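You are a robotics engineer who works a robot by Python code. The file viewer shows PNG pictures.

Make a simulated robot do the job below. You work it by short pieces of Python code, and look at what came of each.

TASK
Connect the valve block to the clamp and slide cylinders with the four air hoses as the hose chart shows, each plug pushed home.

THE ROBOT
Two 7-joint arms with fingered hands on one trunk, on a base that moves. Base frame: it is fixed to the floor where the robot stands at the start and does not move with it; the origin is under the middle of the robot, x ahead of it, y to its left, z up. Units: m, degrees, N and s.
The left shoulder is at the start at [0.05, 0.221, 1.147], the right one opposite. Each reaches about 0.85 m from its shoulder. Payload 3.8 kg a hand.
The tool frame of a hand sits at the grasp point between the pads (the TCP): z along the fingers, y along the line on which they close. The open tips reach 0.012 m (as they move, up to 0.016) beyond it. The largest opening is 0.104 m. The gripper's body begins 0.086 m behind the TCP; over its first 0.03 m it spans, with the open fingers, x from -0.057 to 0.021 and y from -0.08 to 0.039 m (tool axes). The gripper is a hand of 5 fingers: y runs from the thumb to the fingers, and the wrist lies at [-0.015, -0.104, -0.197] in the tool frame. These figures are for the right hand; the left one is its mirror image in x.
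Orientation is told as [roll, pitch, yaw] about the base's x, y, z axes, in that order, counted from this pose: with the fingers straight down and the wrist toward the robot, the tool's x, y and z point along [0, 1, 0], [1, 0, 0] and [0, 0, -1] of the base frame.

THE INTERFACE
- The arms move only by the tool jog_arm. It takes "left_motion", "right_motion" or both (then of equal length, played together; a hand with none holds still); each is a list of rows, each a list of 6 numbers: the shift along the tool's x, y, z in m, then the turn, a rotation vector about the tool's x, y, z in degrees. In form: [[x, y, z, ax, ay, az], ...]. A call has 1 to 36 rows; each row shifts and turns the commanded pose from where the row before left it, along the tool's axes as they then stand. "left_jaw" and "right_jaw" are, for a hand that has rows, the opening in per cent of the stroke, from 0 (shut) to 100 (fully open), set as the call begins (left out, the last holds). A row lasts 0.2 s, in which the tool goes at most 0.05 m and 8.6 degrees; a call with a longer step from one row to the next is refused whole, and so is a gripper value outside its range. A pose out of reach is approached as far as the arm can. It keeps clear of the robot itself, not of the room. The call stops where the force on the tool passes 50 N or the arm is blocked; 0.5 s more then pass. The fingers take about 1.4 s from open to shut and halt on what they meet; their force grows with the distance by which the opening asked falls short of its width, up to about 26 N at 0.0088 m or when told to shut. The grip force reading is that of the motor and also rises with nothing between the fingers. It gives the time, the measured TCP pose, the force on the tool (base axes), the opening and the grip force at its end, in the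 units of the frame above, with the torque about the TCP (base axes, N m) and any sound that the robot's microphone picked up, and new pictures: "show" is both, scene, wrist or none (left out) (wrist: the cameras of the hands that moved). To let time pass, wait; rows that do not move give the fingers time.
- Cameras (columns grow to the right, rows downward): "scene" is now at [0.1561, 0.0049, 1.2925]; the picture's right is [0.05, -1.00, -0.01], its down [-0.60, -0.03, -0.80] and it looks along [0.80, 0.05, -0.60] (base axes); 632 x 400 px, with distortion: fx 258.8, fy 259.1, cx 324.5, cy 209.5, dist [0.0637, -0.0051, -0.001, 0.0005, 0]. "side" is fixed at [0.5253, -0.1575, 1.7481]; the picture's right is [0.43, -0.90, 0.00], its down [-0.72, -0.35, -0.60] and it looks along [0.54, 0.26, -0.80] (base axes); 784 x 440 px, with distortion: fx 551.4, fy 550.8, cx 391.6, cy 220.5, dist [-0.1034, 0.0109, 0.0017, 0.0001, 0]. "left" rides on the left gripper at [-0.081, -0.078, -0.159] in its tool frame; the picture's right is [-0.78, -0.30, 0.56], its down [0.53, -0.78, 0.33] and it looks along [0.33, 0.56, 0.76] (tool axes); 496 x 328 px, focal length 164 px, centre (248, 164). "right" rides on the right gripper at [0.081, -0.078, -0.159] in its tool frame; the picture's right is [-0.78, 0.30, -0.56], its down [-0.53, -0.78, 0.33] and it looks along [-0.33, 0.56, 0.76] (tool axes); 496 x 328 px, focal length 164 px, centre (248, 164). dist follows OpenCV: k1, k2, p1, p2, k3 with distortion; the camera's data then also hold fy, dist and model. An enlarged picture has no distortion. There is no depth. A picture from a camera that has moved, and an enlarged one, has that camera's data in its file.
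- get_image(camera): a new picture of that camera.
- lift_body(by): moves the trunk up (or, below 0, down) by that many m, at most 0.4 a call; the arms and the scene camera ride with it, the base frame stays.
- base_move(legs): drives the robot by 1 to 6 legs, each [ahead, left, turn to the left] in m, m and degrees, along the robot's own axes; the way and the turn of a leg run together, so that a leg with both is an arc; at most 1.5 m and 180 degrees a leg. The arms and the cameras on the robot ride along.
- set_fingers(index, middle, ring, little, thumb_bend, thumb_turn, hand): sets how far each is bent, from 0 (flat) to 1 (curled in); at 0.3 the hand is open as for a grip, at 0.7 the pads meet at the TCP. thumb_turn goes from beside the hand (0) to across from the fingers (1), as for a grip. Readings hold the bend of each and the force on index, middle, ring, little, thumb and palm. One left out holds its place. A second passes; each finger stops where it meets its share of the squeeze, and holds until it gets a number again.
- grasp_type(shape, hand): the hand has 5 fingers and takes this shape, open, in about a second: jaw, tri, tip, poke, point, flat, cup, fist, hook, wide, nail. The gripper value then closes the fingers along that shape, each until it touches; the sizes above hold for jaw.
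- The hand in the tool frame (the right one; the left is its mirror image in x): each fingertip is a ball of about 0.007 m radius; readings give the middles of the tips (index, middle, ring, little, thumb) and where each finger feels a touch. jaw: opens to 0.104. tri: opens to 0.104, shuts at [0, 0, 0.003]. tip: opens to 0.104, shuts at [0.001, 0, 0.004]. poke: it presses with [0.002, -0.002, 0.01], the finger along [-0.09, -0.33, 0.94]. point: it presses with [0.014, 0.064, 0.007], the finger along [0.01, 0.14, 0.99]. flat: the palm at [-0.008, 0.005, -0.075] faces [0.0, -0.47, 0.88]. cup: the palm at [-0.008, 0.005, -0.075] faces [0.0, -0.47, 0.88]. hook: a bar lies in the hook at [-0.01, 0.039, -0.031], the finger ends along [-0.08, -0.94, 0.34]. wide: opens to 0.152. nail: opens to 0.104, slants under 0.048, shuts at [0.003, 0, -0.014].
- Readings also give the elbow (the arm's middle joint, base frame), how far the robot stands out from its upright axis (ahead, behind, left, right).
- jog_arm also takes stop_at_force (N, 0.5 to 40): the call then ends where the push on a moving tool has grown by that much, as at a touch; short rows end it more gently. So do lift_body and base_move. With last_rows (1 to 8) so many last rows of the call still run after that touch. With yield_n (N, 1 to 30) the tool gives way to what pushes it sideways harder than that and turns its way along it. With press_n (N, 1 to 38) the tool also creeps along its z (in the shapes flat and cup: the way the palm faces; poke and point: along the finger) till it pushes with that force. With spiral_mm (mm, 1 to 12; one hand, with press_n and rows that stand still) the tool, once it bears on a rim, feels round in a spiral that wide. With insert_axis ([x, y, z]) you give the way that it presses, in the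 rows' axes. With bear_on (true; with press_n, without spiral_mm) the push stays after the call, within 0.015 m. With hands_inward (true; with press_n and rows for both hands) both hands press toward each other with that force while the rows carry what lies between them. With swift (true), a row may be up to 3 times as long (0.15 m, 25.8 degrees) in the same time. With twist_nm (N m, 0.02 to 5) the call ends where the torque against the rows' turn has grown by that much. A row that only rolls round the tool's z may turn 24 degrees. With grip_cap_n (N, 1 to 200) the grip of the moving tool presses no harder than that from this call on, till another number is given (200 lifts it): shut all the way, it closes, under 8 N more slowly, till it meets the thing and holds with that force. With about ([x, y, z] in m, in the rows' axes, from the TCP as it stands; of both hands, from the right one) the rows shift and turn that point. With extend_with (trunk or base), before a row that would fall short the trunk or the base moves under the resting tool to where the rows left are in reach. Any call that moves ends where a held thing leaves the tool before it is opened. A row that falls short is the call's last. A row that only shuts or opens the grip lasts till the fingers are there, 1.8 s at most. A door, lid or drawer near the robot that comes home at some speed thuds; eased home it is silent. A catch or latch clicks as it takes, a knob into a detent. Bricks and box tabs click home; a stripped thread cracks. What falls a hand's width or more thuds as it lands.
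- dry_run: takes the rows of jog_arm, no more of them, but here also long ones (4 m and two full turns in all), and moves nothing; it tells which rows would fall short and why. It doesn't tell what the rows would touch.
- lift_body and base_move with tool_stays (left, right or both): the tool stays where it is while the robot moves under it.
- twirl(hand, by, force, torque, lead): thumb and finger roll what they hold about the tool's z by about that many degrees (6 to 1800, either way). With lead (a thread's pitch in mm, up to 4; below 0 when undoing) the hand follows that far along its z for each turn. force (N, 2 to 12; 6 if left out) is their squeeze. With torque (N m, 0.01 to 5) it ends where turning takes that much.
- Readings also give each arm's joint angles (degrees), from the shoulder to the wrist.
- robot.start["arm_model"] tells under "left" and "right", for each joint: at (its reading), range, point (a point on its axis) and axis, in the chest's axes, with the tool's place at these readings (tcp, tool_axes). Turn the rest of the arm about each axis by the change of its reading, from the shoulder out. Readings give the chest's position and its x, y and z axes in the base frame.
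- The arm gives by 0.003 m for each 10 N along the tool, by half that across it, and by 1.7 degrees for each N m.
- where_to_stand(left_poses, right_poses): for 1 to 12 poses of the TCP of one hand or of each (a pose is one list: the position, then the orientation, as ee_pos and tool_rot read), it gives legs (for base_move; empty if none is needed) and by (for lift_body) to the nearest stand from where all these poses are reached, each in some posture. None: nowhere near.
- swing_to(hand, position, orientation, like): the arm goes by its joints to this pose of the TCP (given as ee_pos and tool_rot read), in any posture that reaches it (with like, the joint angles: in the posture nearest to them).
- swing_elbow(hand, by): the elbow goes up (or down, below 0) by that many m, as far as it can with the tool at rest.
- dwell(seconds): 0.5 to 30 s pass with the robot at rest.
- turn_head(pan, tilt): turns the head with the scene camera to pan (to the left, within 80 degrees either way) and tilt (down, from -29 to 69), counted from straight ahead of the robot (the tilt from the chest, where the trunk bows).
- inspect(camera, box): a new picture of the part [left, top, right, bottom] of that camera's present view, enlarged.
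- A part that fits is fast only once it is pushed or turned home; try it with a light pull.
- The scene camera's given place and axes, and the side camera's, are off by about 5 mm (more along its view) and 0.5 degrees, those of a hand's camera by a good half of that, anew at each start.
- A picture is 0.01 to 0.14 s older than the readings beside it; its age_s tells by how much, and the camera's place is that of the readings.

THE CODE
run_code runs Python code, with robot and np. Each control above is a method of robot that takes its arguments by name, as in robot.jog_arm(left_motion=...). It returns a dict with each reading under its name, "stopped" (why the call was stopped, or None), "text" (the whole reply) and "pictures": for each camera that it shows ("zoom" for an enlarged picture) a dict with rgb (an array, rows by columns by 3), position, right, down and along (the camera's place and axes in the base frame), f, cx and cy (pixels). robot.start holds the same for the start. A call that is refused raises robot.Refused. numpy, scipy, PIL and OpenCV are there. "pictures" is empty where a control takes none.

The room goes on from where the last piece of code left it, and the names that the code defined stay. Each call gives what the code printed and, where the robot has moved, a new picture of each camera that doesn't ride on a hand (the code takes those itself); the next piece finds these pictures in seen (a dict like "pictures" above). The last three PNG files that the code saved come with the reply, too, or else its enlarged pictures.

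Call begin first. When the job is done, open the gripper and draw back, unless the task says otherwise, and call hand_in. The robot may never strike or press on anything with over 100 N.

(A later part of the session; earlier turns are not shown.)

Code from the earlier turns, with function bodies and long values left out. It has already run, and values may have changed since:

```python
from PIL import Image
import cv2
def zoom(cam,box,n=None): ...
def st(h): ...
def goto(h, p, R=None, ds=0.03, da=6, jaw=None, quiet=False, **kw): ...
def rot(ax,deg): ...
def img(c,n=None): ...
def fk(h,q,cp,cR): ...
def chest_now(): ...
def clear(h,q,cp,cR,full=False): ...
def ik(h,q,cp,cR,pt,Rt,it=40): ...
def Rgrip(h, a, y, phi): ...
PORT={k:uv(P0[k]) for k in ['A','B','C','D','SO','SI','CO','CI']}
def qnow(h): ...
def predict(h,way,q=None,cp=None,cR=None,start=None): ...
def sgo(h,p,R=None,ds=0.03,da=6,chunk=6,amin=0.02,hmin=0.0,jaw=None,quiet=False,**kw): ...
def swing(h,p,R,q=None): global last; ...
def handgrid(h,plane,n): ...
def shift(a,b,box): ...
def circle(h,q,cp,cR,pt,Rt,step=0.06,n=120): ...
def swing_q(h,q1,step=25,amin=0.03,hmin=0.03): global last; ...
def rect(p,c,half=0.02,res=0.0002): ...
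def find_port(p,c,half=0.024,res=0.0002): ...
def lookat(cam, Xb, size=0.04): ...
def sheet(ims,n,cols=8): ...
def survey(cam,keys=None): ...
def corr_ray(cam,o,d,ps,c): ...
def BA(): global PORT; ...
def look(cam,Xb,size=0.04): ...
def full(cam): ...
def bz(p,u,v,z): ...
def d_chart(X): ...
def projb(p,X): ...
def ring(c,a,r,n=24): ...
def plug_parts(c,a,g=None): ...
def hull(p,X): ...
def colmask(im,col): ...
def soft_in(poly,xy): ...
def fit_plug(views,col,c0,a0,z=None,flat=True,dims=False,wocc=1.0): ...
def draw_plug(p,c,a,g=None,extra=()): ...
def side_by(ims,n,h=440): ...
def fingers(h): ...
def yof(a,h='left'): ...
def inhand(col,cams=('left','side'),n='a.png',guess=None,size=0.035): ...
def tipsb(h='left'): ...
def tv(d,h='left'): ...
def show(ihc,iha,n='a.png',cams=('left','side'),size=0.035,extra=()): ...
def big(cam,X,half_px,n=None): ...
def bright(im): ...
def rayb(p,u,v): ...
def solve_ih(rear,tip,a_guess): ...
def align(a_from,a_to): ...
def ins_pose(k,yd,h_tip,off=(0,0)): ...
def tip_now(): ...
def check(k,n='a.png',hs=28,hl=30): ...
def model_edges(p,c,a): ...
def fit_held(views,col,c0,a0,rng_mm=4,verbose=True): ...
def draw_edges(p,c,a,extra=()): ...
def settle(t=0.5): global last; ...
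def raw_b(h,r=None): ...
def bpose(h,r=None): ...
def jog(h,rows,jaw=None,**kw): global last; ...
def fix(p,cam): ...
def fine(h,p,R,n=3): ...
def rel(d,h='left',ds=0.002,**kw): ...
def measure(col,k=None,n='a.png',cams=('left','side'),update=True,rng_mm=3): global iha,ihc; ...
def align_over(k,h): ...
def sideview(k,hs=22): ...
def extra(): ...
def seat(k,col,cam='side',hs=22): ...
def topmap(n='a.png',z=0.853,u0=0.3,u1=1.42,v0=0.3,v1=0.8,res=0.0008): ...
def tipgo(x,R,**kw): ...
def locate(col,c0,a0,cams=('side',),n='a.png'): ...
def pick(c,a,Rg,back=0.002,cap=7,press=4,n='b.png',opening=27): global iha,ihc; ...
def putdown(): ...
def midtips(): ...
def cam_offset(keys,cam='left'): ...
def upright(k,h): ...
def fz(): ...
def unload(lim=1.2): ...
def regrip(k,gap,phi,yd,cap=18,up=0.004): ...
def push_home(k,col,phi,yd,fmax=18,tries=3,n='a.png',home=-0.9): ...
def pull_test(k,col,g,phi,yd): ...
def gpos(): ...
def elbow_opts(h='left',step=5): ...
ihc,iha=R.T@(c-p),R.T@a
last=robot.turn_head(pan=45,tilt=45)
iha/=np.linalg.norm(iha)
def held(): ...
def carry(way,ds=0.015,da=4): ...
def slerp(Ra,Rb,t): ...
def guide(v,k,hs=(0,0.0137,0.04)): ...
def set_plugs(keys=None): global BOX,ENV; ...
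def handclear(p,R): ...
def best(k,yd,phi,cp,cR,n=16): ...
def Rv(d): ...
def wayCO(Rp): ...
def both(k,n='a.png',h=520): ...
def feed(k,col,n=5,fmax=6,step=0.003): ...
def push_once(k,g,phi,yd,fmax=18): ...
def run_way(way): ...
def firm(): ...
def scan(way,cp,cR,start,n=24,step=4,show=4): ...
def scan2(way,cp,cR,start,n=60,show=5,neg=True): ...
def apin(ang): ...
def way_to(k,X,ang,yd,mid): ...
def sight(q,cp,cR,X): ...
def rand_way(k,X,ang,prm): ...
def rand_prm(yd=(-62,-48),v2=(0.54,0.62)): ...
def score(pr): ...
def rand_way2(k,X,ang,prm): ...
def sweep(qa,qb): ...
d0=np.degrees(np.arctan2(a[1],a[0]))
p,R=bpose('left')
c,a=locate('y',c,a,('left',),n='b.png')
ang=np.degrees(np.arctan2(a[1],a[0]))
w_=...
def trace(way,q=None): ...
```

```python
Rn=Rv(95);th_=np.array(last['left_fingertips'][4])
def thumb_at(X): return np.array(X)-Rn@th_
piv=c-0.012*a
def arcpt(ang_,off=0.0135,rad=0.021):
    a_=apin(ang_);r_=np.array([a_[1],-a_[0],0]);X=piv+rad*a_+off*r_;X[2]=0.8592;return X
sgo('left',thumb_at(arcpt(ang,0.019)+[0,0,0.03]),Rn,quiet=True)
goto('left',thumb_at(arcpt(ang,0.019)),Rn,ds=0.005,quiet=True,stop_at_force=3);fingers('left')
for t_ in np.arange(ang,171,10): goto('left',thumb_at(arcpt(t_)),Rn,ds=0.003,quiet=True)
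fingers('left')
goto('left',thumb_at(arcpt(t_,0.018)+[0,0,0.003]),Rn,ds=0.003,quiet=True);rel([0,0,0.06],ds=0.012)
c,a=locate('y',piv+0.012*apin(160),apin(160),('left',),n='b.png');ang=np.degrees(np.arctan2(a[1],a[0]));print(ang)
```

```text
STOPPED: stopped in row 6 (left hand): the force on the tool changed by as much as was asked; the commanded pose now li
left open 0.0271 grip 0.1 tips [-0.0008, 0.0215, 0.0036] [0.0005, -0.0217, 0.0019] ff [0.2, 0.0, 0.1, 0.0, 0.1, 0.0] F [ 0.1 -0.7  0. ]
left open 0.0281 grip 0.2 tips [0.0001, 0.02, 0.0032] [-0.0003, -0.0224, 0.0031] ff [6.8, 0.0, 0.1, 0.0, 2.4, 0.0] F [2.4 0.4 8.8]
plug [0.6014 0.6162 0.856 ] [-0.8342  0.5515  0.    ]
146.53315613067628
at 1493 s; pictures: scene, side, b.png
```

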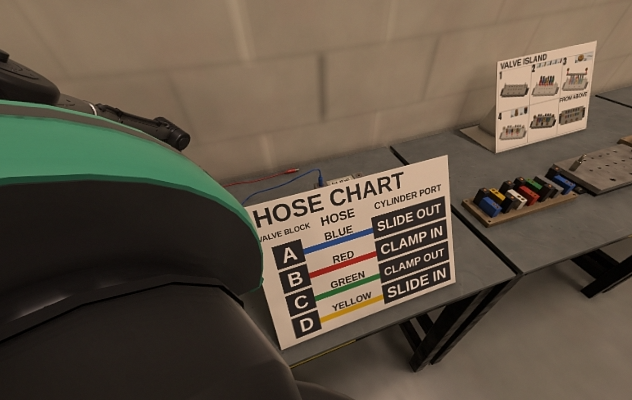

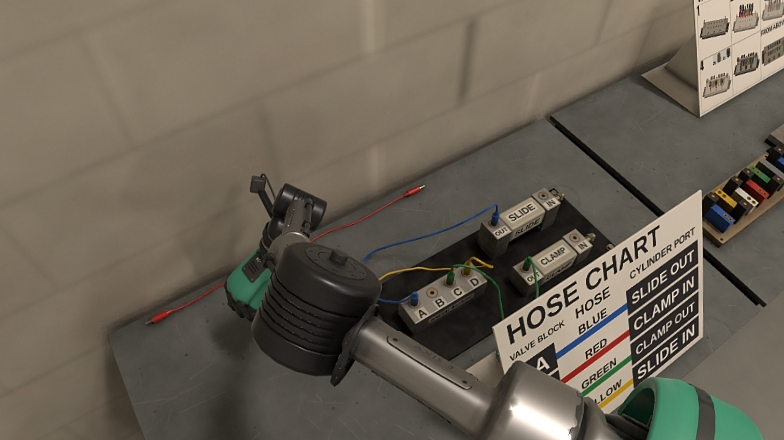

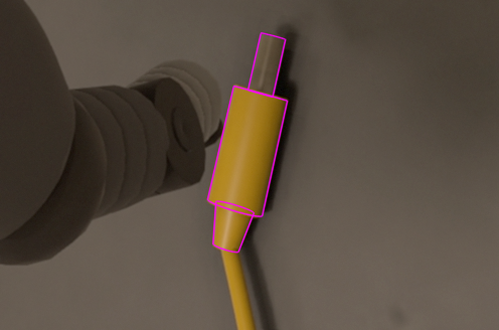

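```python
for dy in(0,6):
    Rp=Rgrip('left',apin(ang+dy),yof(apin(ang+dy)),52)
    pre=[(c+[0,-0.01,.12],Rv(95)),(c+[0,0,.12],Rv(35)),(c+[0,0,.08],Rp)]
    q=trace(pre)
    out=[]
    for i in range(40):
        prm=rand_prm((-60,-52));prm['v1']=max(prm['v1'],0.6)
        pr=predict('left',rand_way2('SI',c,ang+dy,prm)[1],q=q)
        out.append((round(min(pr['arm'][0],pr['margin']/200),3) if pr['ok'] else -1,prm,pr['arm'],pr['margin'],pr['q'].astype(int).tolist()))
    out.sort(key=lambda r:-r[0])
    for o in out[:3]:print(o)
    print([o[0] for o in out])
```

```text
[0.6  0.61 0.98] True [ 31. 108. -71.  81.  87. -81. 139.] 32.8 (0.112, 'wall', 25) (0.022, 'wall', 0)
   [0.6  0.62 0.98] True [ 30. 123. -83. 101.  62. -40. 112.] 24.2 (0.14, 'wall', 26) (0.049, 'wall', 0)
   [0.6  0.62 0.94] True [ 13. 112. -82. 108.   2. -54.  93.] 24.7 (0.094, 'chart', 25) (0.058, 'plugA', 0)
(0.006, {'yd': -56.543, 'ym': -71.504, 'f0': 0.399, 'f1': 0.687, 'f2': 0.947, 'v1': 0.641, 'z1': 1.024, 'v2': 0.542, 'z2': 1.039}, (0.021, 'chart', 17), 1.1, [60, 62, -74, 58, -63, 37, 171])
(0.006, {'yd': -56.486, 'ym': -85.762, 'f0': 0.324, 'f1': 0.889, 'f2': 0.929, 'v1': 0.616, 'z1': 1.043, 'v2': 0.562, 'z2': 1.035}, (0.02, 'chart', 17), 1.1, [60, 62, -74, 58, -63, 36, 171])
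(0.006, {'yd': -55.36, 'ym': -75.345, 'f0': 0.315, 'f1': 0.895, 'f2': 0.966, 'v1': 0.627, 'z1': 1.013, 'v2': 0.583, 'z2': 1.068}, (0.029, 'chart', 17), 1.1, [67, 63, -85, 59, -57, 33, 171])
[0.006, 0.006, 0.006, 0.006, -1, -1, -1, -1, -1, -1, -1, -1, -1, -1, -1, -1, -1, -1, -1, -1, -1, -1, -1, -1, -1, -1, -1, -1, -1, -1, -1, -1, -1, -1, -1, -1, -1, -1, -1, -1]
   [0.6  0.61 0.98] True [ 31. 108. -71.  81.  87. -81. 139.] 32.8 (0.112, 'wall', 25) (0.022, 'wall', 0)
   [0.6  0.62 0.98] True [ 30. 123. -83. 101.  62. -40. 112.] 24.2 (0.14, 'wall', 26) (0.049, 'wall', 0)
   [0.6  0.62 0.94] True [ 12. 111. -78. 107.  11. -57.  89.] 24.8 (0.082, 'chart', 25) (0.046, 'plugA', 0)
(-1, {'yd': -56.122, 'ym': -55.548, 'f0': 0.358, 'f1': 0.598, 'f2': 0.858, 'v1': 0.6, 'z1': 1.029, 'v2': 0.593, 'z2': 1.064}, (0.071, 'table', 26), 1.1, [-65, 139, 0, 69, 56, 27, 108])
(-1, {'yd': -52.472, 'ym': -76.88, 'f0': 0.263, 'f1': 0.407, 'f2': 0.955, 'v1': 0.635, 'z1': 1.039, 'v2': 0.542, 'z2': 1.05}, (0.071, 'table', 26), 1.1, [-65, 139, 0, 69, 59, 24, 108])
(-1, {'yd': -53.089, 'ym': -56.559, 'f0': 0.049, 'f1': 0.72, 'f2': 0.971, 'v1': 0.6, 'z1': 1.024, 'v2': 0.588, 'z2': 1.066}, (0.071, 'table', 26), 1.1, [-65, 139, 0, 69, 59, 25, 108])
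[-1, -1, -1, -1, -1, -1, -1, -1, -1, -1, -1, -1, -1, -1, -1, -1, -1, -1, -1, -1, -1, -1, -1, -1, -1, -1, -1, -1, -1, -1, -1, -1, -1, -1, -1, -1, -1, -1, -1, -1]
at 1493 s; pictures: none, as the robot has not moved
```

```python
Rp=Rgrip('left',apin(ang+4),yof(apin(ang+4)),52)
Ph=np.array([0.57,0.61,1.0])
for p_,R_ in [(c+[0,-0.01,.12],Rv(95)),(Ph,Rv(35)),(Ph,Rp)]: sgo('left',p_,R_,quiet=True)
st('left');cp,cR=chest_now();qa=qnow('left')
C_=circle('left',qa,cp,cR,*fk('left',qa,cp,cR)[:2],n=45)
prm0=dict(yd=-54,ym=-70,f0=0.15,f1=0.65,f2=0.95,v1=0.62,z1=1.04,v2=0.58,z2=1.05)
for i in range(0,len(C_),4):
    q=C_[i]
    if q[0]<qa[0]:continue
    s,w_=rand_way2('SI',c,ang+4,prm0);pr=predict('left',[s]+w_,q=q)
    print(i,np.degrees(q).round(),pr['ok'],pr['arm'],pr['margin'],pr['q'],sweep(qa,q)[2:])
```

```text
left t 1503.2 p [0.5697 0.6105 0.9996] x [-0.54  0.3   0.79] y [ 0.49  0.87 -0.  ] z [-0.69  0.38 -0.62] F [ 0.4 -1.   0.2] open 0.0275 g 0.1 elb [0.582 0.323 1.43 ] q [16.7, 124.8, -84.3, 114.7, 7.4, -49.7, 90.5]
0 [ 113.  145. -121.  115.    6.  -58.   17.] True (0.06, 'plugSO', 26) 1.1 [  87.   62. -118.   60.  147.  -26.  -18.] ((0.104, 'chart', 0), (0.115, 'chart', 25))
4 [ 103.  141. -120.  115.    6.  -57.   26.] True (0.06, 'plugSO', 26) 1.1 [  87.   62. -118.   60.  147.  -26.  -18.] ((0.104, 'chart', 0), (0.115, 'chart', 25))
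8 [  94.  137. -118.  115.    7.  -56.   35.] True (0.059, 'chart', 17) 1.1 [  80.   63. -106.   60.  136.  -28.  -12.] ((0.104, 'chart', 0), (0.115, 'chart', 25))
12 [  84.  133. -116.  115.    8.  -55.   43.] True (0.059, 'chart', 17) 1.1 [  80.   63. -106.   60.  136.  -28.  -12.] ((0.104, 'chart', 0), (0.115, 'chart', 25))
16 [  74.  130. -112.  115.    8.  -54.   51.] True (0.056, 'chart', 17) 5.8 [  77.   64. -102.   60.  133.  -29.  -11.] ((0.104, 'chart', 0), (0.115, 'chart', 25))
20 [  64.  128. -108.  115.    8.  -53.   59.] True (0.048, 'chart', 17) 17.0 [ 70.  64. -91.  60. 125. -31.  -7.] ((0.104, 'chart', 0), (0.115, 'chart', 25))
24 [  53.  126. -103.  115.    8.  -52.   66.] True (0.041, 'chart', 17) 23.1 [ 65.  64. -82.  60. 119. -33.  -5.] ((0.104, 'chart', 0), (0.115, 'chart', 25))
28 [ 43. 125. -98. 115.   8. -52.  73.] False (0.071, 'table', 26) 1.1 [-65. 139.   0.  69.  58.  25. 108.] ((0.104, 'chart', 0), (0.115, 'chart', 25))
32 [ 32. 125. -92. 115.   8. -51.  80.] False (0.071, 'table', 26) 1.1 [-65. 139.   0.  69.  58.  25. 108.] ((0.104, 'chart', 0), (0.115, 'chart', 25))
36 [ 22. 125. -87. 115.   8. -50.  87.] False (0.071, 'table', 26) 1.2 [-65. 139.   0.  69.  58.  25. 108.] ((0.104, 'chart', 0), (0.115, 'chart', 25))
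at 1503 s; pictures: scene, side
```

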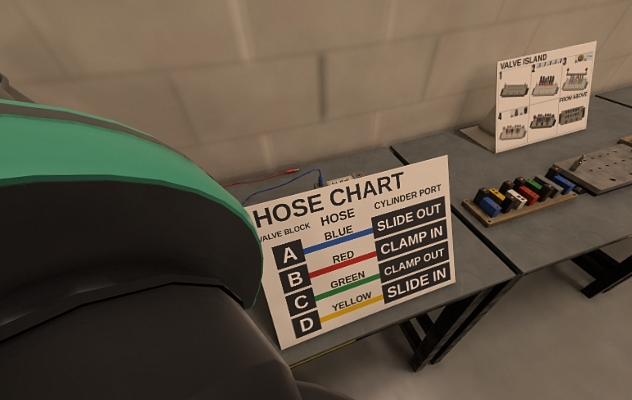

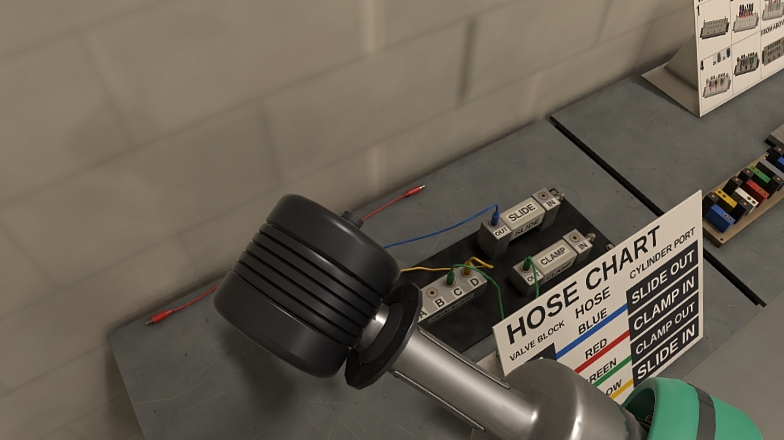

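```python
swing('left',Ph,Rp,np.degrees(C_[17]))
s,w_=rand_way2('SI',c,ang+4,prm0);print(predict('left',[s]+w_))
sgo('left',*s)
c2,a2=locate('y',c,a,('left',));print(c,a)
Image.fromarray(img('left')['rgb']).resize((992,656)).save('b.png')
```

```text
left t 1507.4 p [0.5697 0.6105 0.9996] x [-0.54  0.3   0.79] y [0.49 0.87 0.  ] z [-0.69  0.38 -0.61] F [ 0.2 -0.1  1.2] open 0.0275 g 0.0 elb [0.479 0.262 1.345] q [68.2, 129.1, -109.8, 115.1, 8.0, -54.0, 55.7]
[(0.102, 'chart', 0), (0.114, 'chart', 25)]
{'ok': True, 'hand': (0.012, 'plate', 0), 'arm': (0.051, 'chart', 17), 'margin': 12.4, 'q': array([ 73.,  64., -95.,  60., 128., -30.,  -9.])}
left t 1508.7 p [0.6019 0.6158 0.9367] x [-0.53  0.3   0.79] y [0.5  0.87 0.  ] z [-0.68  0.39 -0.62] F [-0.3 -0.7  0.5] open 0.0275 g 0.1 elb [0.511 0.307 1.316] q [72.3, 116.7, -119.5, 107.9, 3.3, -57.9, 64.7]
   err 0.0009 0.3 [(0.06, 'valve', 0), (0.085, 'chart', 25)]
plug [0.5987 0.6148 0.856 ] [-0.8451  0.5346  0.    ]
[0.6014 0.6162 0.856 ] [-0.8342  0.5515  0.    ]
at 1511 s; pictures: scene, side, a.png, b.png
```

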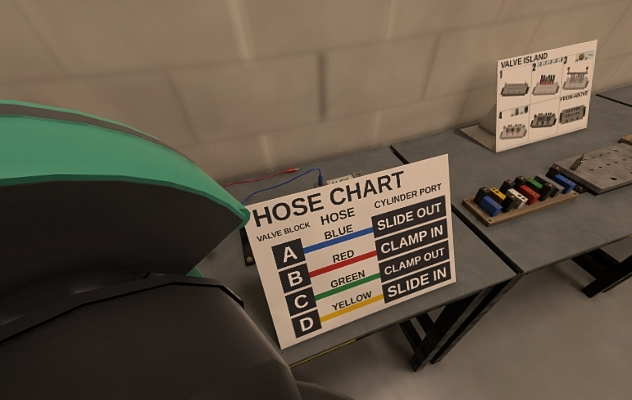

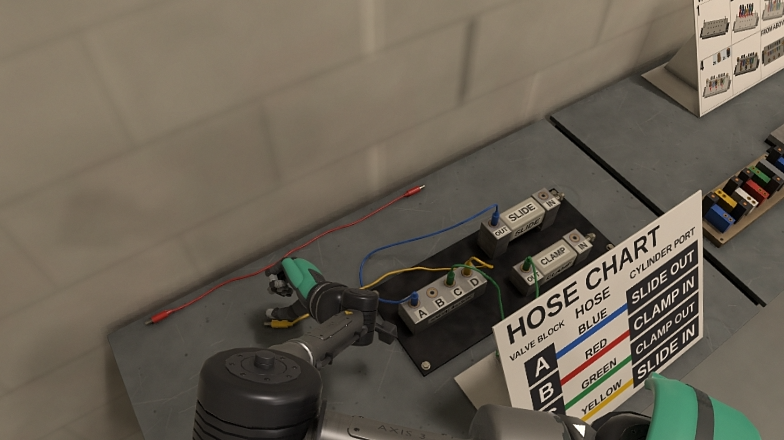

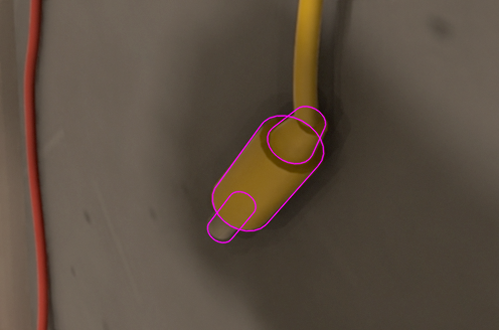

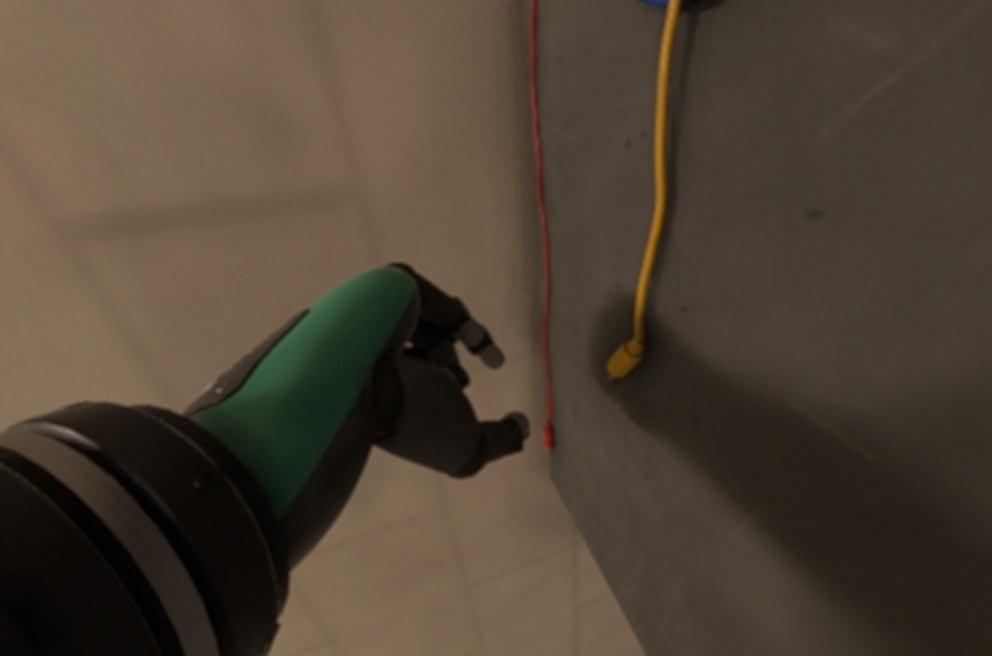

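```python
a=(a+a2)/np.linalg.norm(a+a2);c=c2-0.002*a
Rp=Rgrip('left',rot('z',2)@a,yof(rot('z',2)@a),52)
pick(c,a,Rp,back=0.002,cap=7);firm()
pi_,Ri=ins_pose('SI',-54,0.02)
way=[(c+[0.02,0.01,.07],slerp(Rp,Ri,.15)),((0.76,0.655,1.04),slerp(Rp,Ri,.6)),((0.98,0.63,1.06),slerp(Rp,Ri,.9)),(pi_+[-0.03,0.02,0.05],Ri),(pi_,Ri)]
trace(way);print(predict('left',way))
```

```text
left open 0.0287 grip 5.4 tips [0.0001, 0.0216, 0.0037] [0.0004, -0.02, 0.0035] ff [2.5, 0.1, 0.0, 0.1, 1.6, 0.1] F [-0.6  0.8  3.8]
(array([0.6137, 0.6323, 0.8577]), array([0.5925, 0.5965, 0.8582]))
left open 0.0165 grip 7.1 tips [-0.0011, 0.0125, 0.0034] [0.0004, -0.0108, 0.0004] ff [8.9, 0.0, 0.0, 0.1, 4.2, 0.0] F [ 1.3 -0.6  4.9]
left open 0.0124 grip 3.4 tips [-0.0005, 0.0124, 0.0032] [-0.0015, -0.011, 0.0019] ff [2.1, 0.0, 0.0, 0.0, 2.2, 0.0] F [ 0.2  0.7 -0.7]
in hand [ 0.0002 -0.0012  0.0069] [0.6124 0.04   0.7896]
left open 0.0099 grip 4.3 tips [-0.0005, 0.0124, 0.0032] [0.0001, -0.0102, 0.0037] ff [4.1, 0.0, 0.1, 0.0, 3.9, 0.0] F [ 0.8  0.  -0.1]
left open 0.0081 grip 5.3 tips [-0.0005, 0.0124, 0.0032] [-0.0003, -0.0103, 0.0028] ff [4.9, 0.0, 0.1, 0.0, 4.8, 0.0] F [ 0.4  0.3 -0.8]
   [0.62 0.62 0.93] True [  66.  116. -113.  103.   13.  -40.   63.] 23.0 (0.093, 'chart', 25) (0.042, 'valve', 0)
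   [0.76 0.66 1.04] True [ 60. 111. -82.  81. 116. -42. -17.] 28.9 (0.104, 'wall', 26) (0.057, 'wall', 2)
   [0.98 0.63 1.06] True [ 66.  83. -74.  59. 129. -55. -16.] 35.5 (0.072, 'wall', 26) (0.057, 'wall', 2)
   [1.11 0.57 1.03] True [ 65.  69. -74.  56. 131. -48. -11.] 32.6 (0.078, 'wall', 26) (0.067, 'wall', 2)
   [1.14 0.55 0.98] True [ 62.  62. -74.  52. 133. -43. -14.] 31.3 (0.058, 'chart', 17) (0.066, 'slide', 9)
{'ok': True, 'hand': (0.042, 'valve', 0), 'arm': (0.059, 'chart', 17), 'margin': 23.0, 'q': array([ 62.,  62., -74.,  52., 133., -43., -14.])}
at 1524 s; pictures: scene, side, b.png
```

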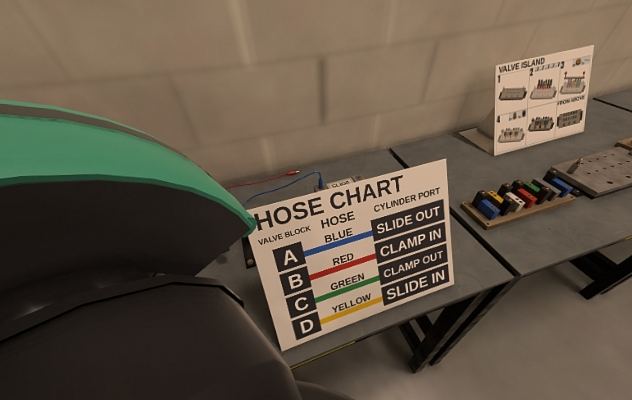

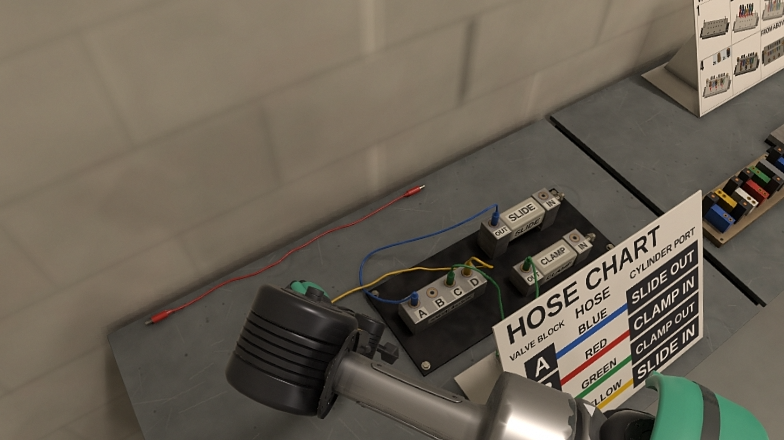

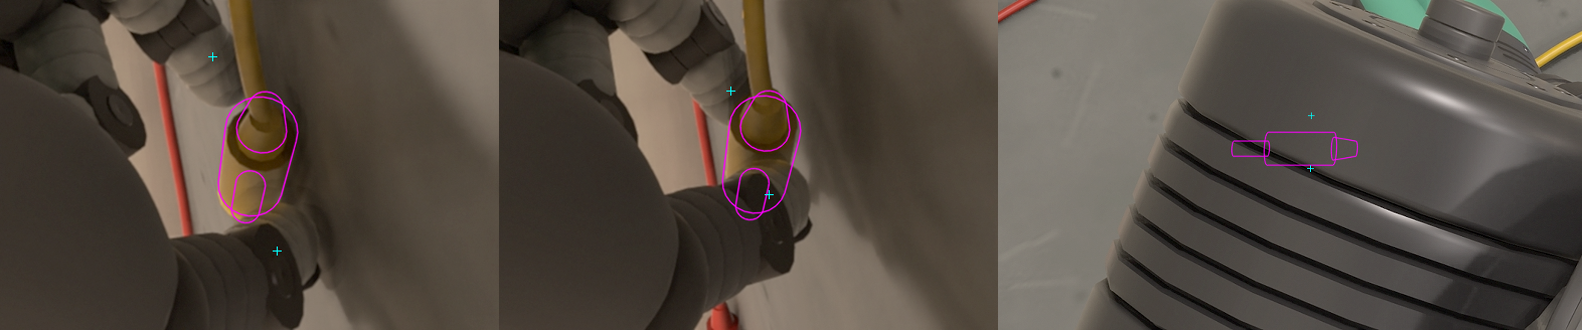

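```python
carry(way[:2],ds=0.012,da=3);st('left')
i1=zoom('side',[300,130,640,360])['rgb']
carry(way[2:3],ds=0.012,da=3);st('left')
i2=zoom('side',[300,130,640,360])['rgb']
side_by([i1,i2],'a.png');Image.fromarray(img('left')['rgb']).resize((992,656)).save('b.png')
```

```text
left open 0.0081 grip 5.9 tips [-0.0005, 0.0124, 0.0032] [-0.0003, -0.0103, 0.0028] ff [5.6, 0.1, 0.0, 0.0, 5.4, 0.1] F [ 0.8 -0.4 -0.3]
left open 0.0081 grip 5.9 tips [-0.0005, 0.0124, 0.0032] [-0.0003, -0.0103, 0.0028] ff [5.3, 0.1, 0.1, 0.1, 5.3, 0.0] F [ 0.5 -1.   0. ]
left t 1532.4 p [0.7611 0.6553 1.0392] x [-0.72  0.7  -0.03] y [ 0.69  0.71 -0.1 ] z [-0.05 -0.1  -0.99] F [ 0.5 -1.   0. ] open 0.0081 g 5.9 elb [0.543 0.332 1.347] q [58.1, 111.8, -80.5, 81.6, 116.6, -40.9, -17.3]
left open 0.0084 grip 6.3 tips [-0.0009, 0.0117, 0.0032] [-0.0003, -0.0103, 0.0028] ff [5.3, 0.0, 0.0, 0.0, 5.2, 0.0] F [-0.7 -0.6 -0.3]
left t 1537.5 p [0.9805 0.6295 1.0599] x [-0.57  0.67 -0.48] y [ 0.78  0.62 -0.06] z [ 0.25 -0.41 -0.87] F [-0.7 -0.6 -0.3] open 0.0084 g 6.3 elb [0.653 0.39  1.273] q [63.2, 83.3, -69.7, 59.5, 127.7, -55.6, -15.1]
at 1538 s; pictures: scene, side, a.png, b.png
```

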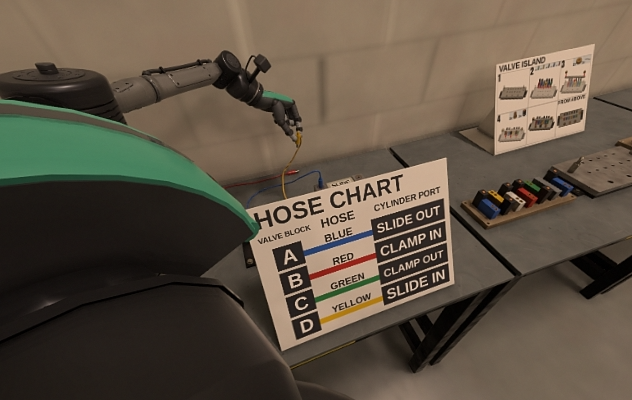

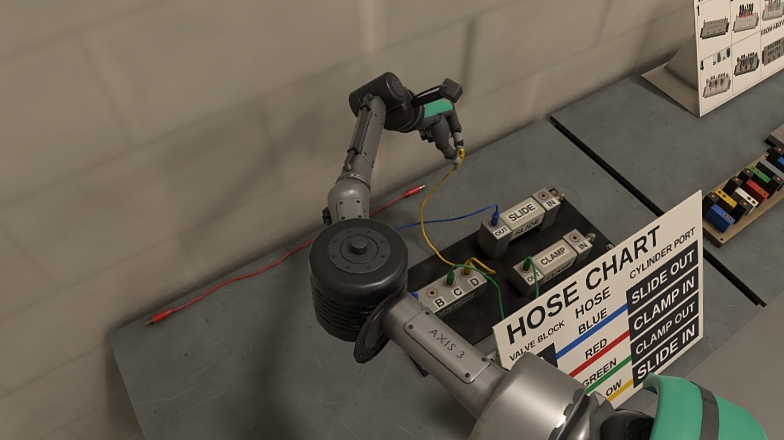

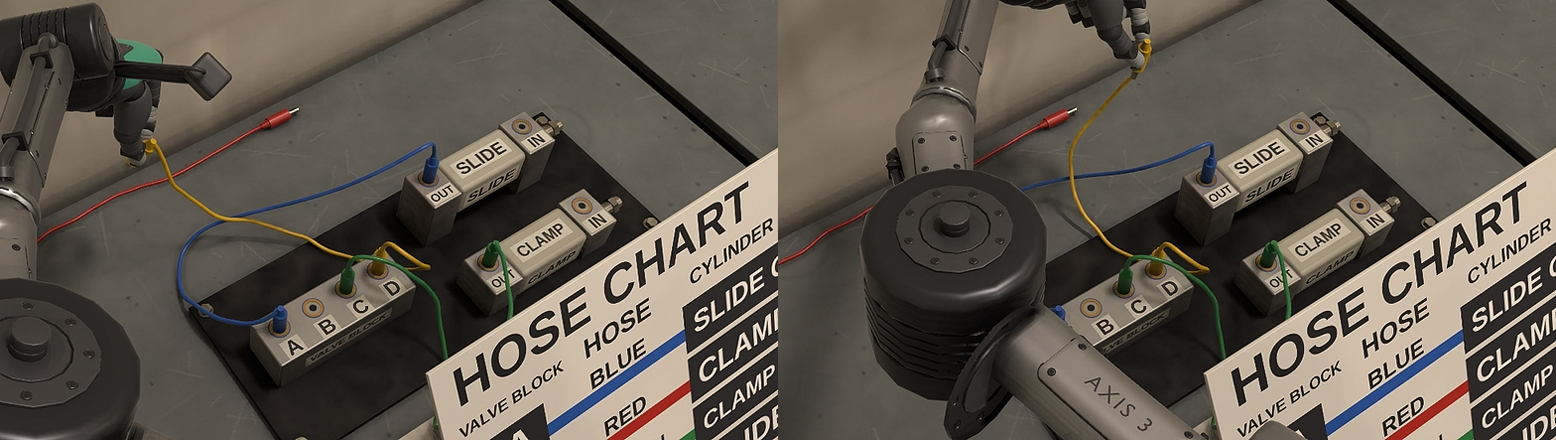

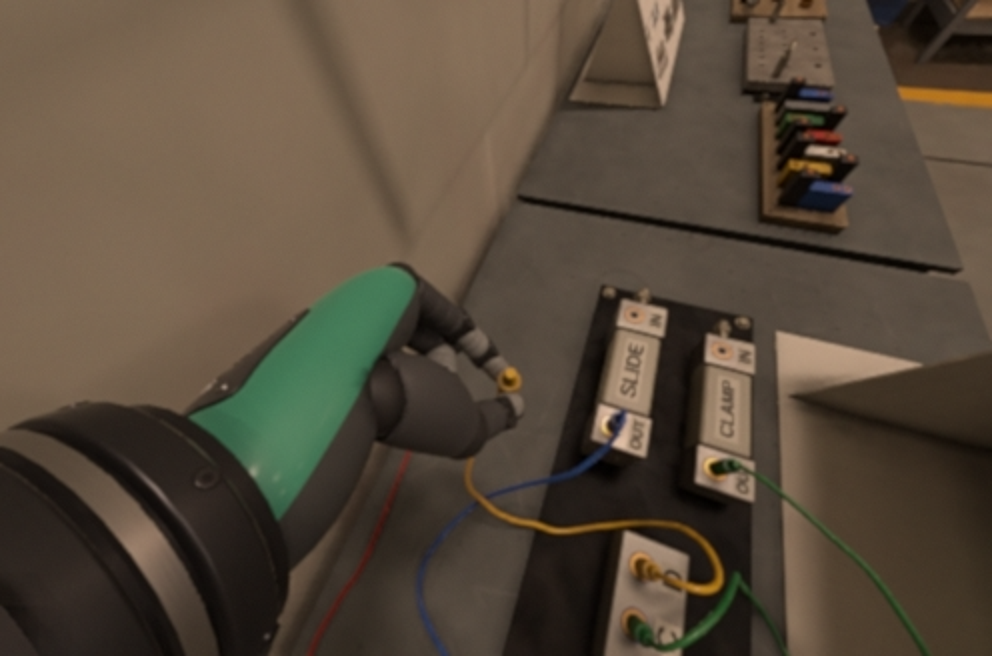

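```python
carry(way[3:],ds=0.01,da=3);fine('left',pi_,Ri,2);settle();st('left');print(clear('left',qnow('left'),*chest_now(),1))
vs=measure('y','SI')
```

```text
left open 0.0085 grip 6.1 tips [-0.0009, 0.0117, 0.0032] [-0.0003, -0.0103, 0.0028] ff [5.2, 0.0, 0.1, 0.0, 5.2, 0.0] F [ 0.2  0.3 -0.2]
left open 0.0085 grip 5.5 tips [-0.0009, 0.0117, 0.0032] [-0.0003, -0.0103, 0.0028] ff [5.2, 0.1, 0.1, 0.0, 5.2, 0.1] F [ 0.3 -0.7 -0.5]
left t 1547.6 p [1.1372 0.55   0.9817] x [-0.48  0.62 -0.61] y [ 0.81  0.59 -0.04] z [ 0.33 -0.52 -0.79] F [ 0.5 -0.3 -1. ] open 0.0085 g 6.0 elb [0.743 0.387 1.22 ] q [57.8, 62.0, -66.9, 52.7, 127.7, -44.5, -11.5]
[(0.066, 'slide', 9), (0.052, 'chart', 17)]
  cam off [-1.7  0.7 -0.8] [('SI', 0.26, [6.4, 6.1]), ('CI', 0.83, [2.3, -1.2])]
[(np.float64(1.29), [-1.5, -2.1, -0.5, 0.1, -1.4]), (np.float64(1.62), [-0.7, -1.6, -0.2, 0.9, -0.1]), (np.float64(1.8), [0.1, -1.4, 0.3, 1.5, 1.0])]
in hand [-0.0001 -0.0014  0.0079] [ 0.647  -0.0163  0.7623] axis [-0.073 -0.001 -0.997]
tip-port mm [-5.1 -1.3 19.3]
at 1548 s; pictures: scene, side, a.png
```

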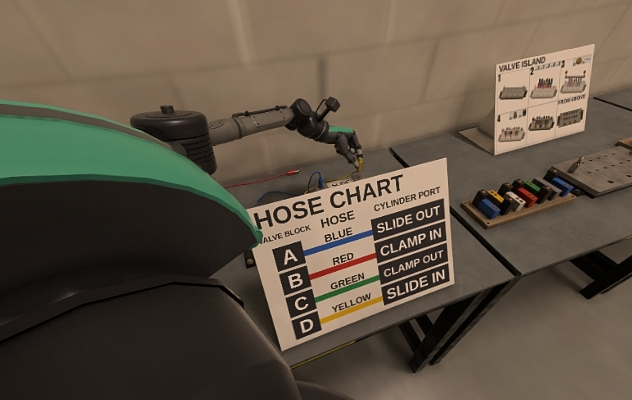

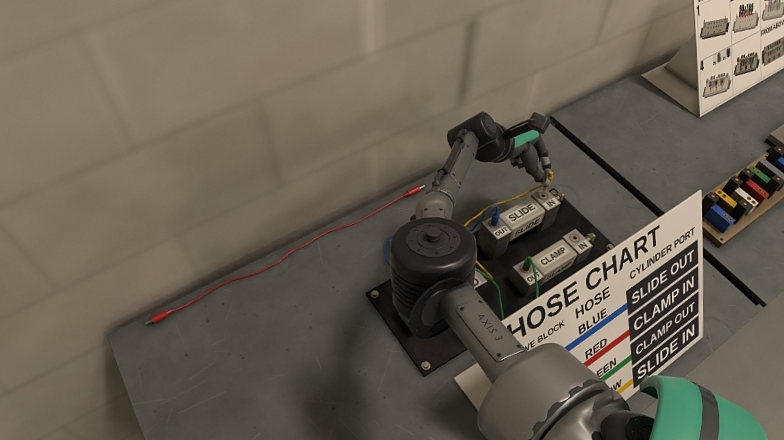

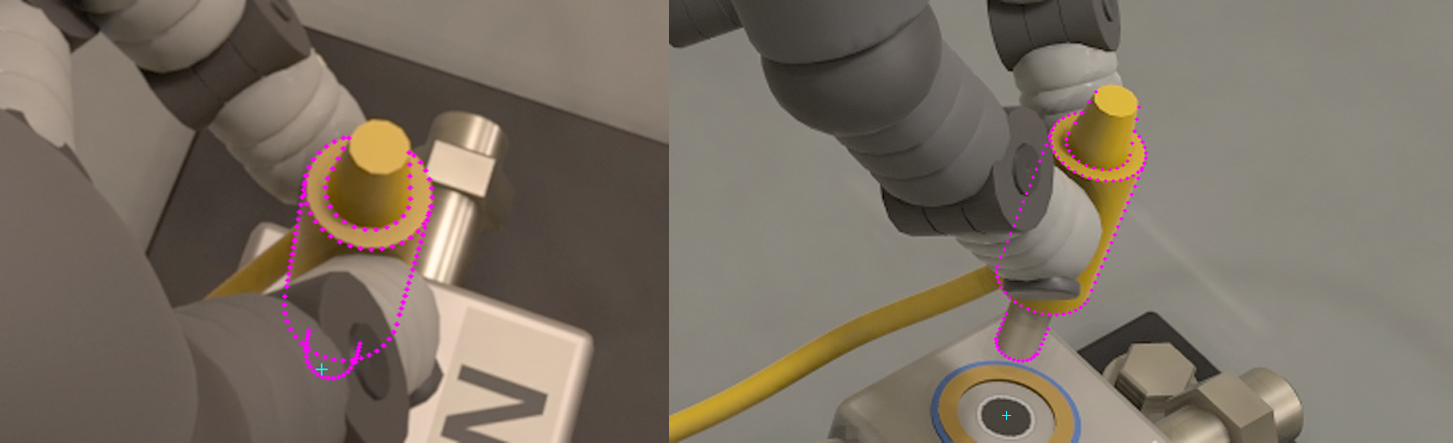

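```python
upright('SI',.010);settle()
vs=measure('y','SI',n='b.png')
upright('SI',.006);align_over('SI',.003);settle();fingers('left');both('SI');print(clear('left',qnow('left'),*chest_now(),1))
```

```text
cam off [-0.8  0.  -0.3] [('SI', 0.19, [6.5, 6.5]), ('CI', 0.87, [1.1, -0.2])]
[(np.float64(1.53), [-0.4, -0.1, 1.3, 0.1, 0.2]), (np.float64(1.53), [-0.5, -0.2, 1.4, 0.1, 0.2]), (np.float64(1.53), [-0.5, -0.2, 1.4, 0.1, 0.2])]
in hand [-0.0009 -0.0018  0.0068] [ 0.6455 -0.003   0.7638] axis [ 0.015  0.004 -1.   ]
tip-port mm [-0.6 -0.1 11.2]
left open 0.0085 grip 5.5 tips [-0.0009, 0.0117, 0.0032] [-0.0003, -0.0103, 0.0028] ff [5.2, 0.1, 0.1, 0.1, 5.1, 0.0] F [ 0.  -0.6  0.1]
tip [0.3 0.2 3.5] [ 0.001 -0.001 -1.   ]
[(0.05, 'slide', 8), (0.034, 'chart', 17)]
at 1558 s; pictures: scene, side, b.png, a.png
```

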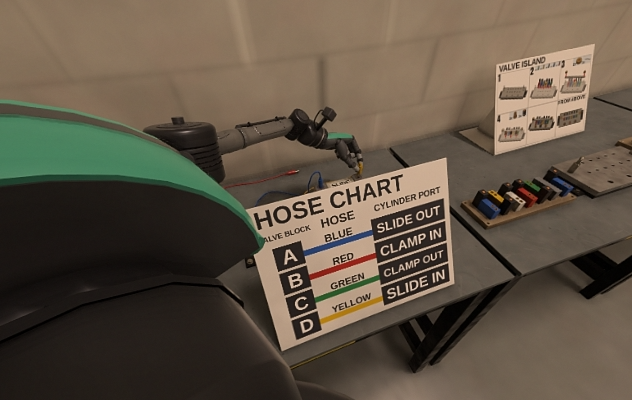

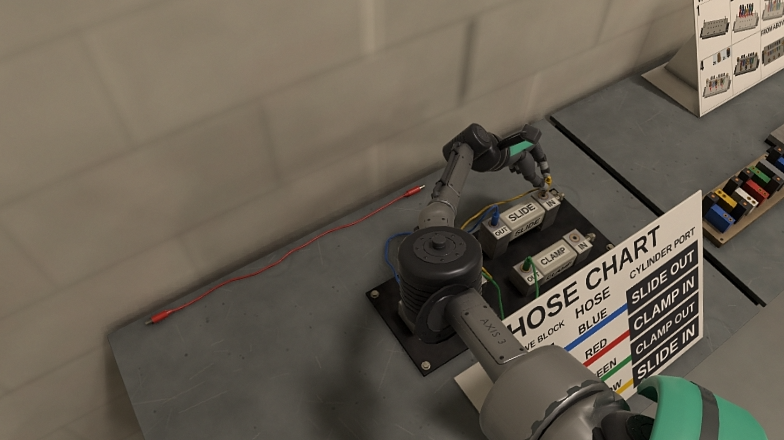

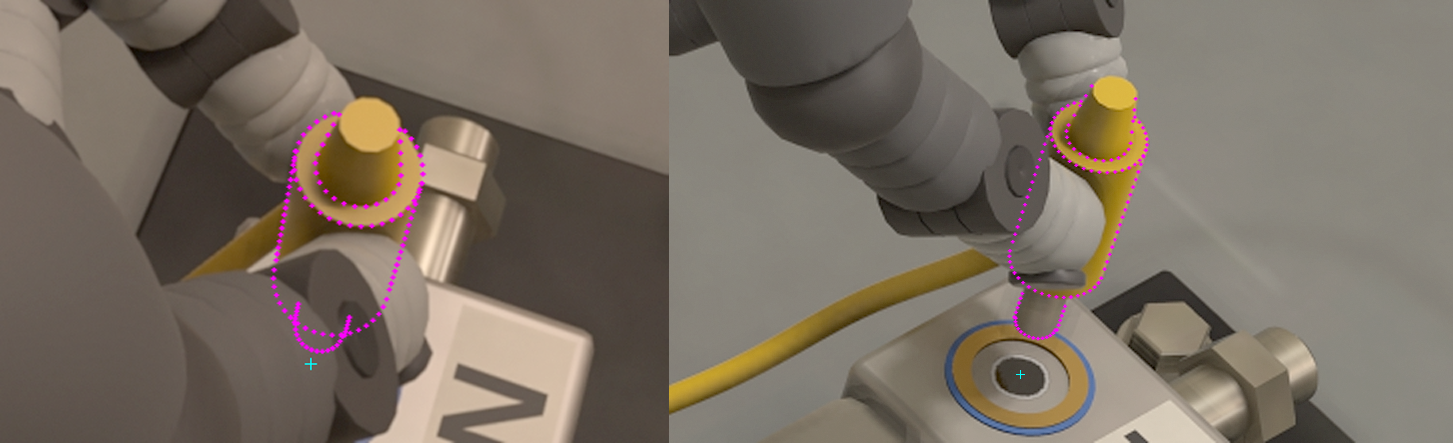

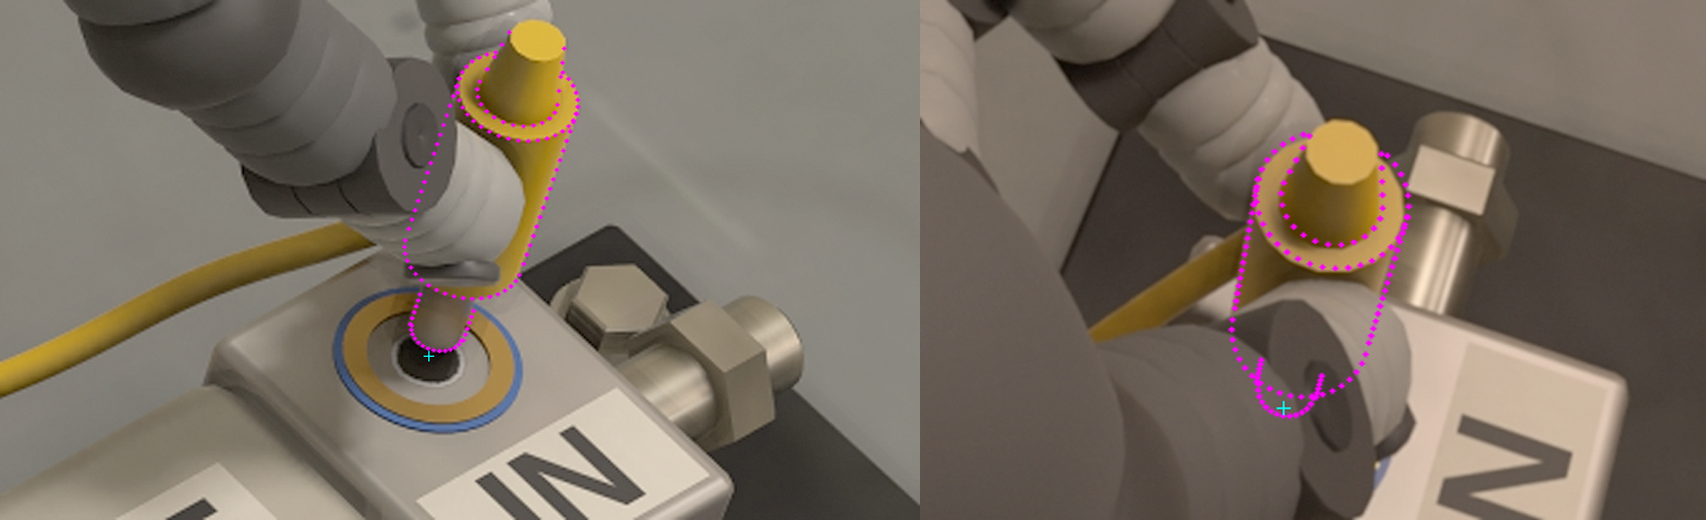

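```python
def armclear(): return clear('left',qnow('left'),*chest_now(),1)[1]
print(np.degrees(qnow('left')).round(),armclear())
ims=[]
for step in(0.006,0.004,0.003):
    r=rel([0,0,-step],ds=.002,stop_at_force=6);extra();t=((tip_now()[0]-PORT['SI'])*1000).round(1)
    print('tip',t,fz(),round(held(),4),np.degrees(qnow('left')).round(),armclear());ims.append(sideview('SI')[:,200:620])
    if r['stopped'] or armclear()[0]<0.018:break
side_by(ims,'a.png');side_by([zoom('side',[380,190,560,360])['rgb'],zoom('scene',[120,100,340,250])['rgb']],'b.png')
```

```text
[ 54.  59. -63.  48. 133. -44. -20.] (0.034, 'chart', 17)
STOPPED: stopped in row 3 (left hand): the force on the tool changed by as much as was asked; the commanded pose now li
EXTRA {'stopped in row 3 (left hand)': "the force on the tool changed by as much as was asked; the commanded pose now lies on the row's line, as far along as the tool got"}
tip [2.4 0.1 3.6] 2.1 0.0205 [ 54.  58. -62.  47. 133. -44. -20.] (0.031, 'chart', 17)
at 1562 s; pictures: scene, side, a.png, b.png
```

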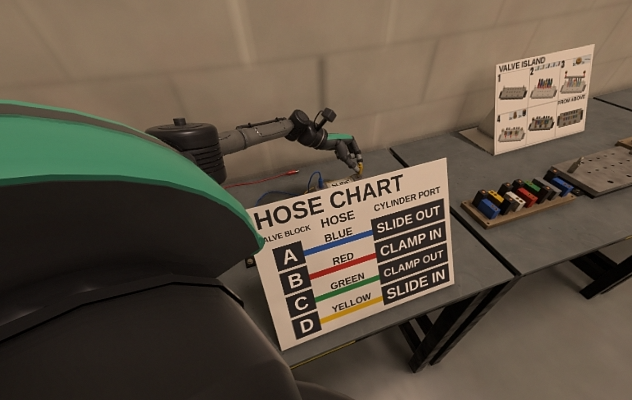

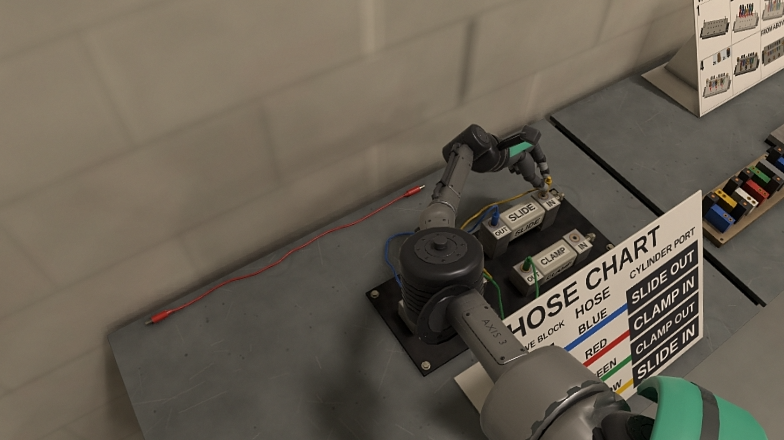

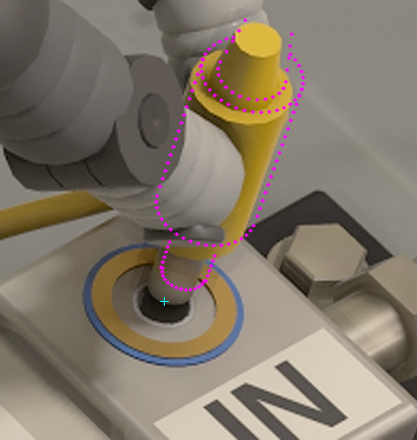

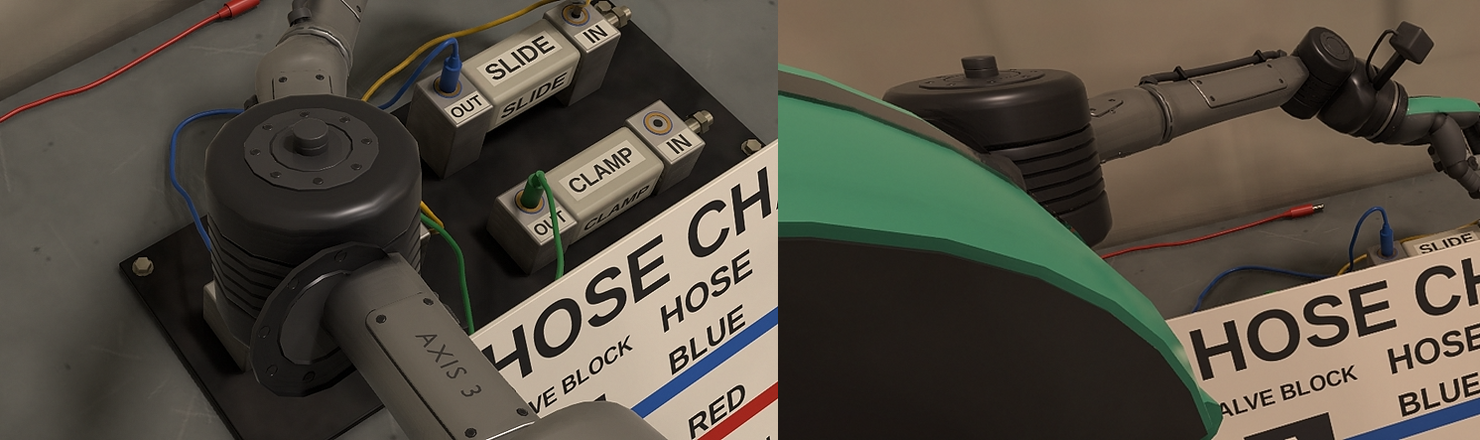

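```python
settle();fingers('left')
def grid(v,k,z=0.0):
    im=bright(v['rgb']).copy()
    for du in np.arange(-8,9,2):
        for dv in np.arange(-8,9,2):
            q=projb(v,(PORT[k]+[du*1e-3,dv*1e-3,z])[None])[0];cv2.circle(im,(int(q[0]),int(q[1])),1,(0,255,255) if du or dv else (255,0,0),-1)
    return im
v1=big('side',PORT['SI']+[0,0,0.006],11)
side_by([bright(v1['rgb']),grid(v1,'SI')],'a.png',500);print(v1['rgb'].shape,projb(v1,np.array([PORT['SI'],PORT['SI']+[.001,0,0],PORT['SI']+[0,.001,0],PORT['SI']+[0,0,.001]])))
```

```text
left open 0.0073 grip 12.4 tips [-0.0014, 0.0114, 0.0037] [-0.0021, -0.0098, 0.0031] ff [12.4, 0.0, 0.0, 0.0, 11.6, 0.1] F [-0.1 -0.4  3.3]
(443, 784, 3) [[395.9217 258.8493]
 [401.6626 255.6682]
 [390.7214 253.8976]
 [397.6117 253.9611]]
at 1564 s; pictures: scene, side, a.png
```

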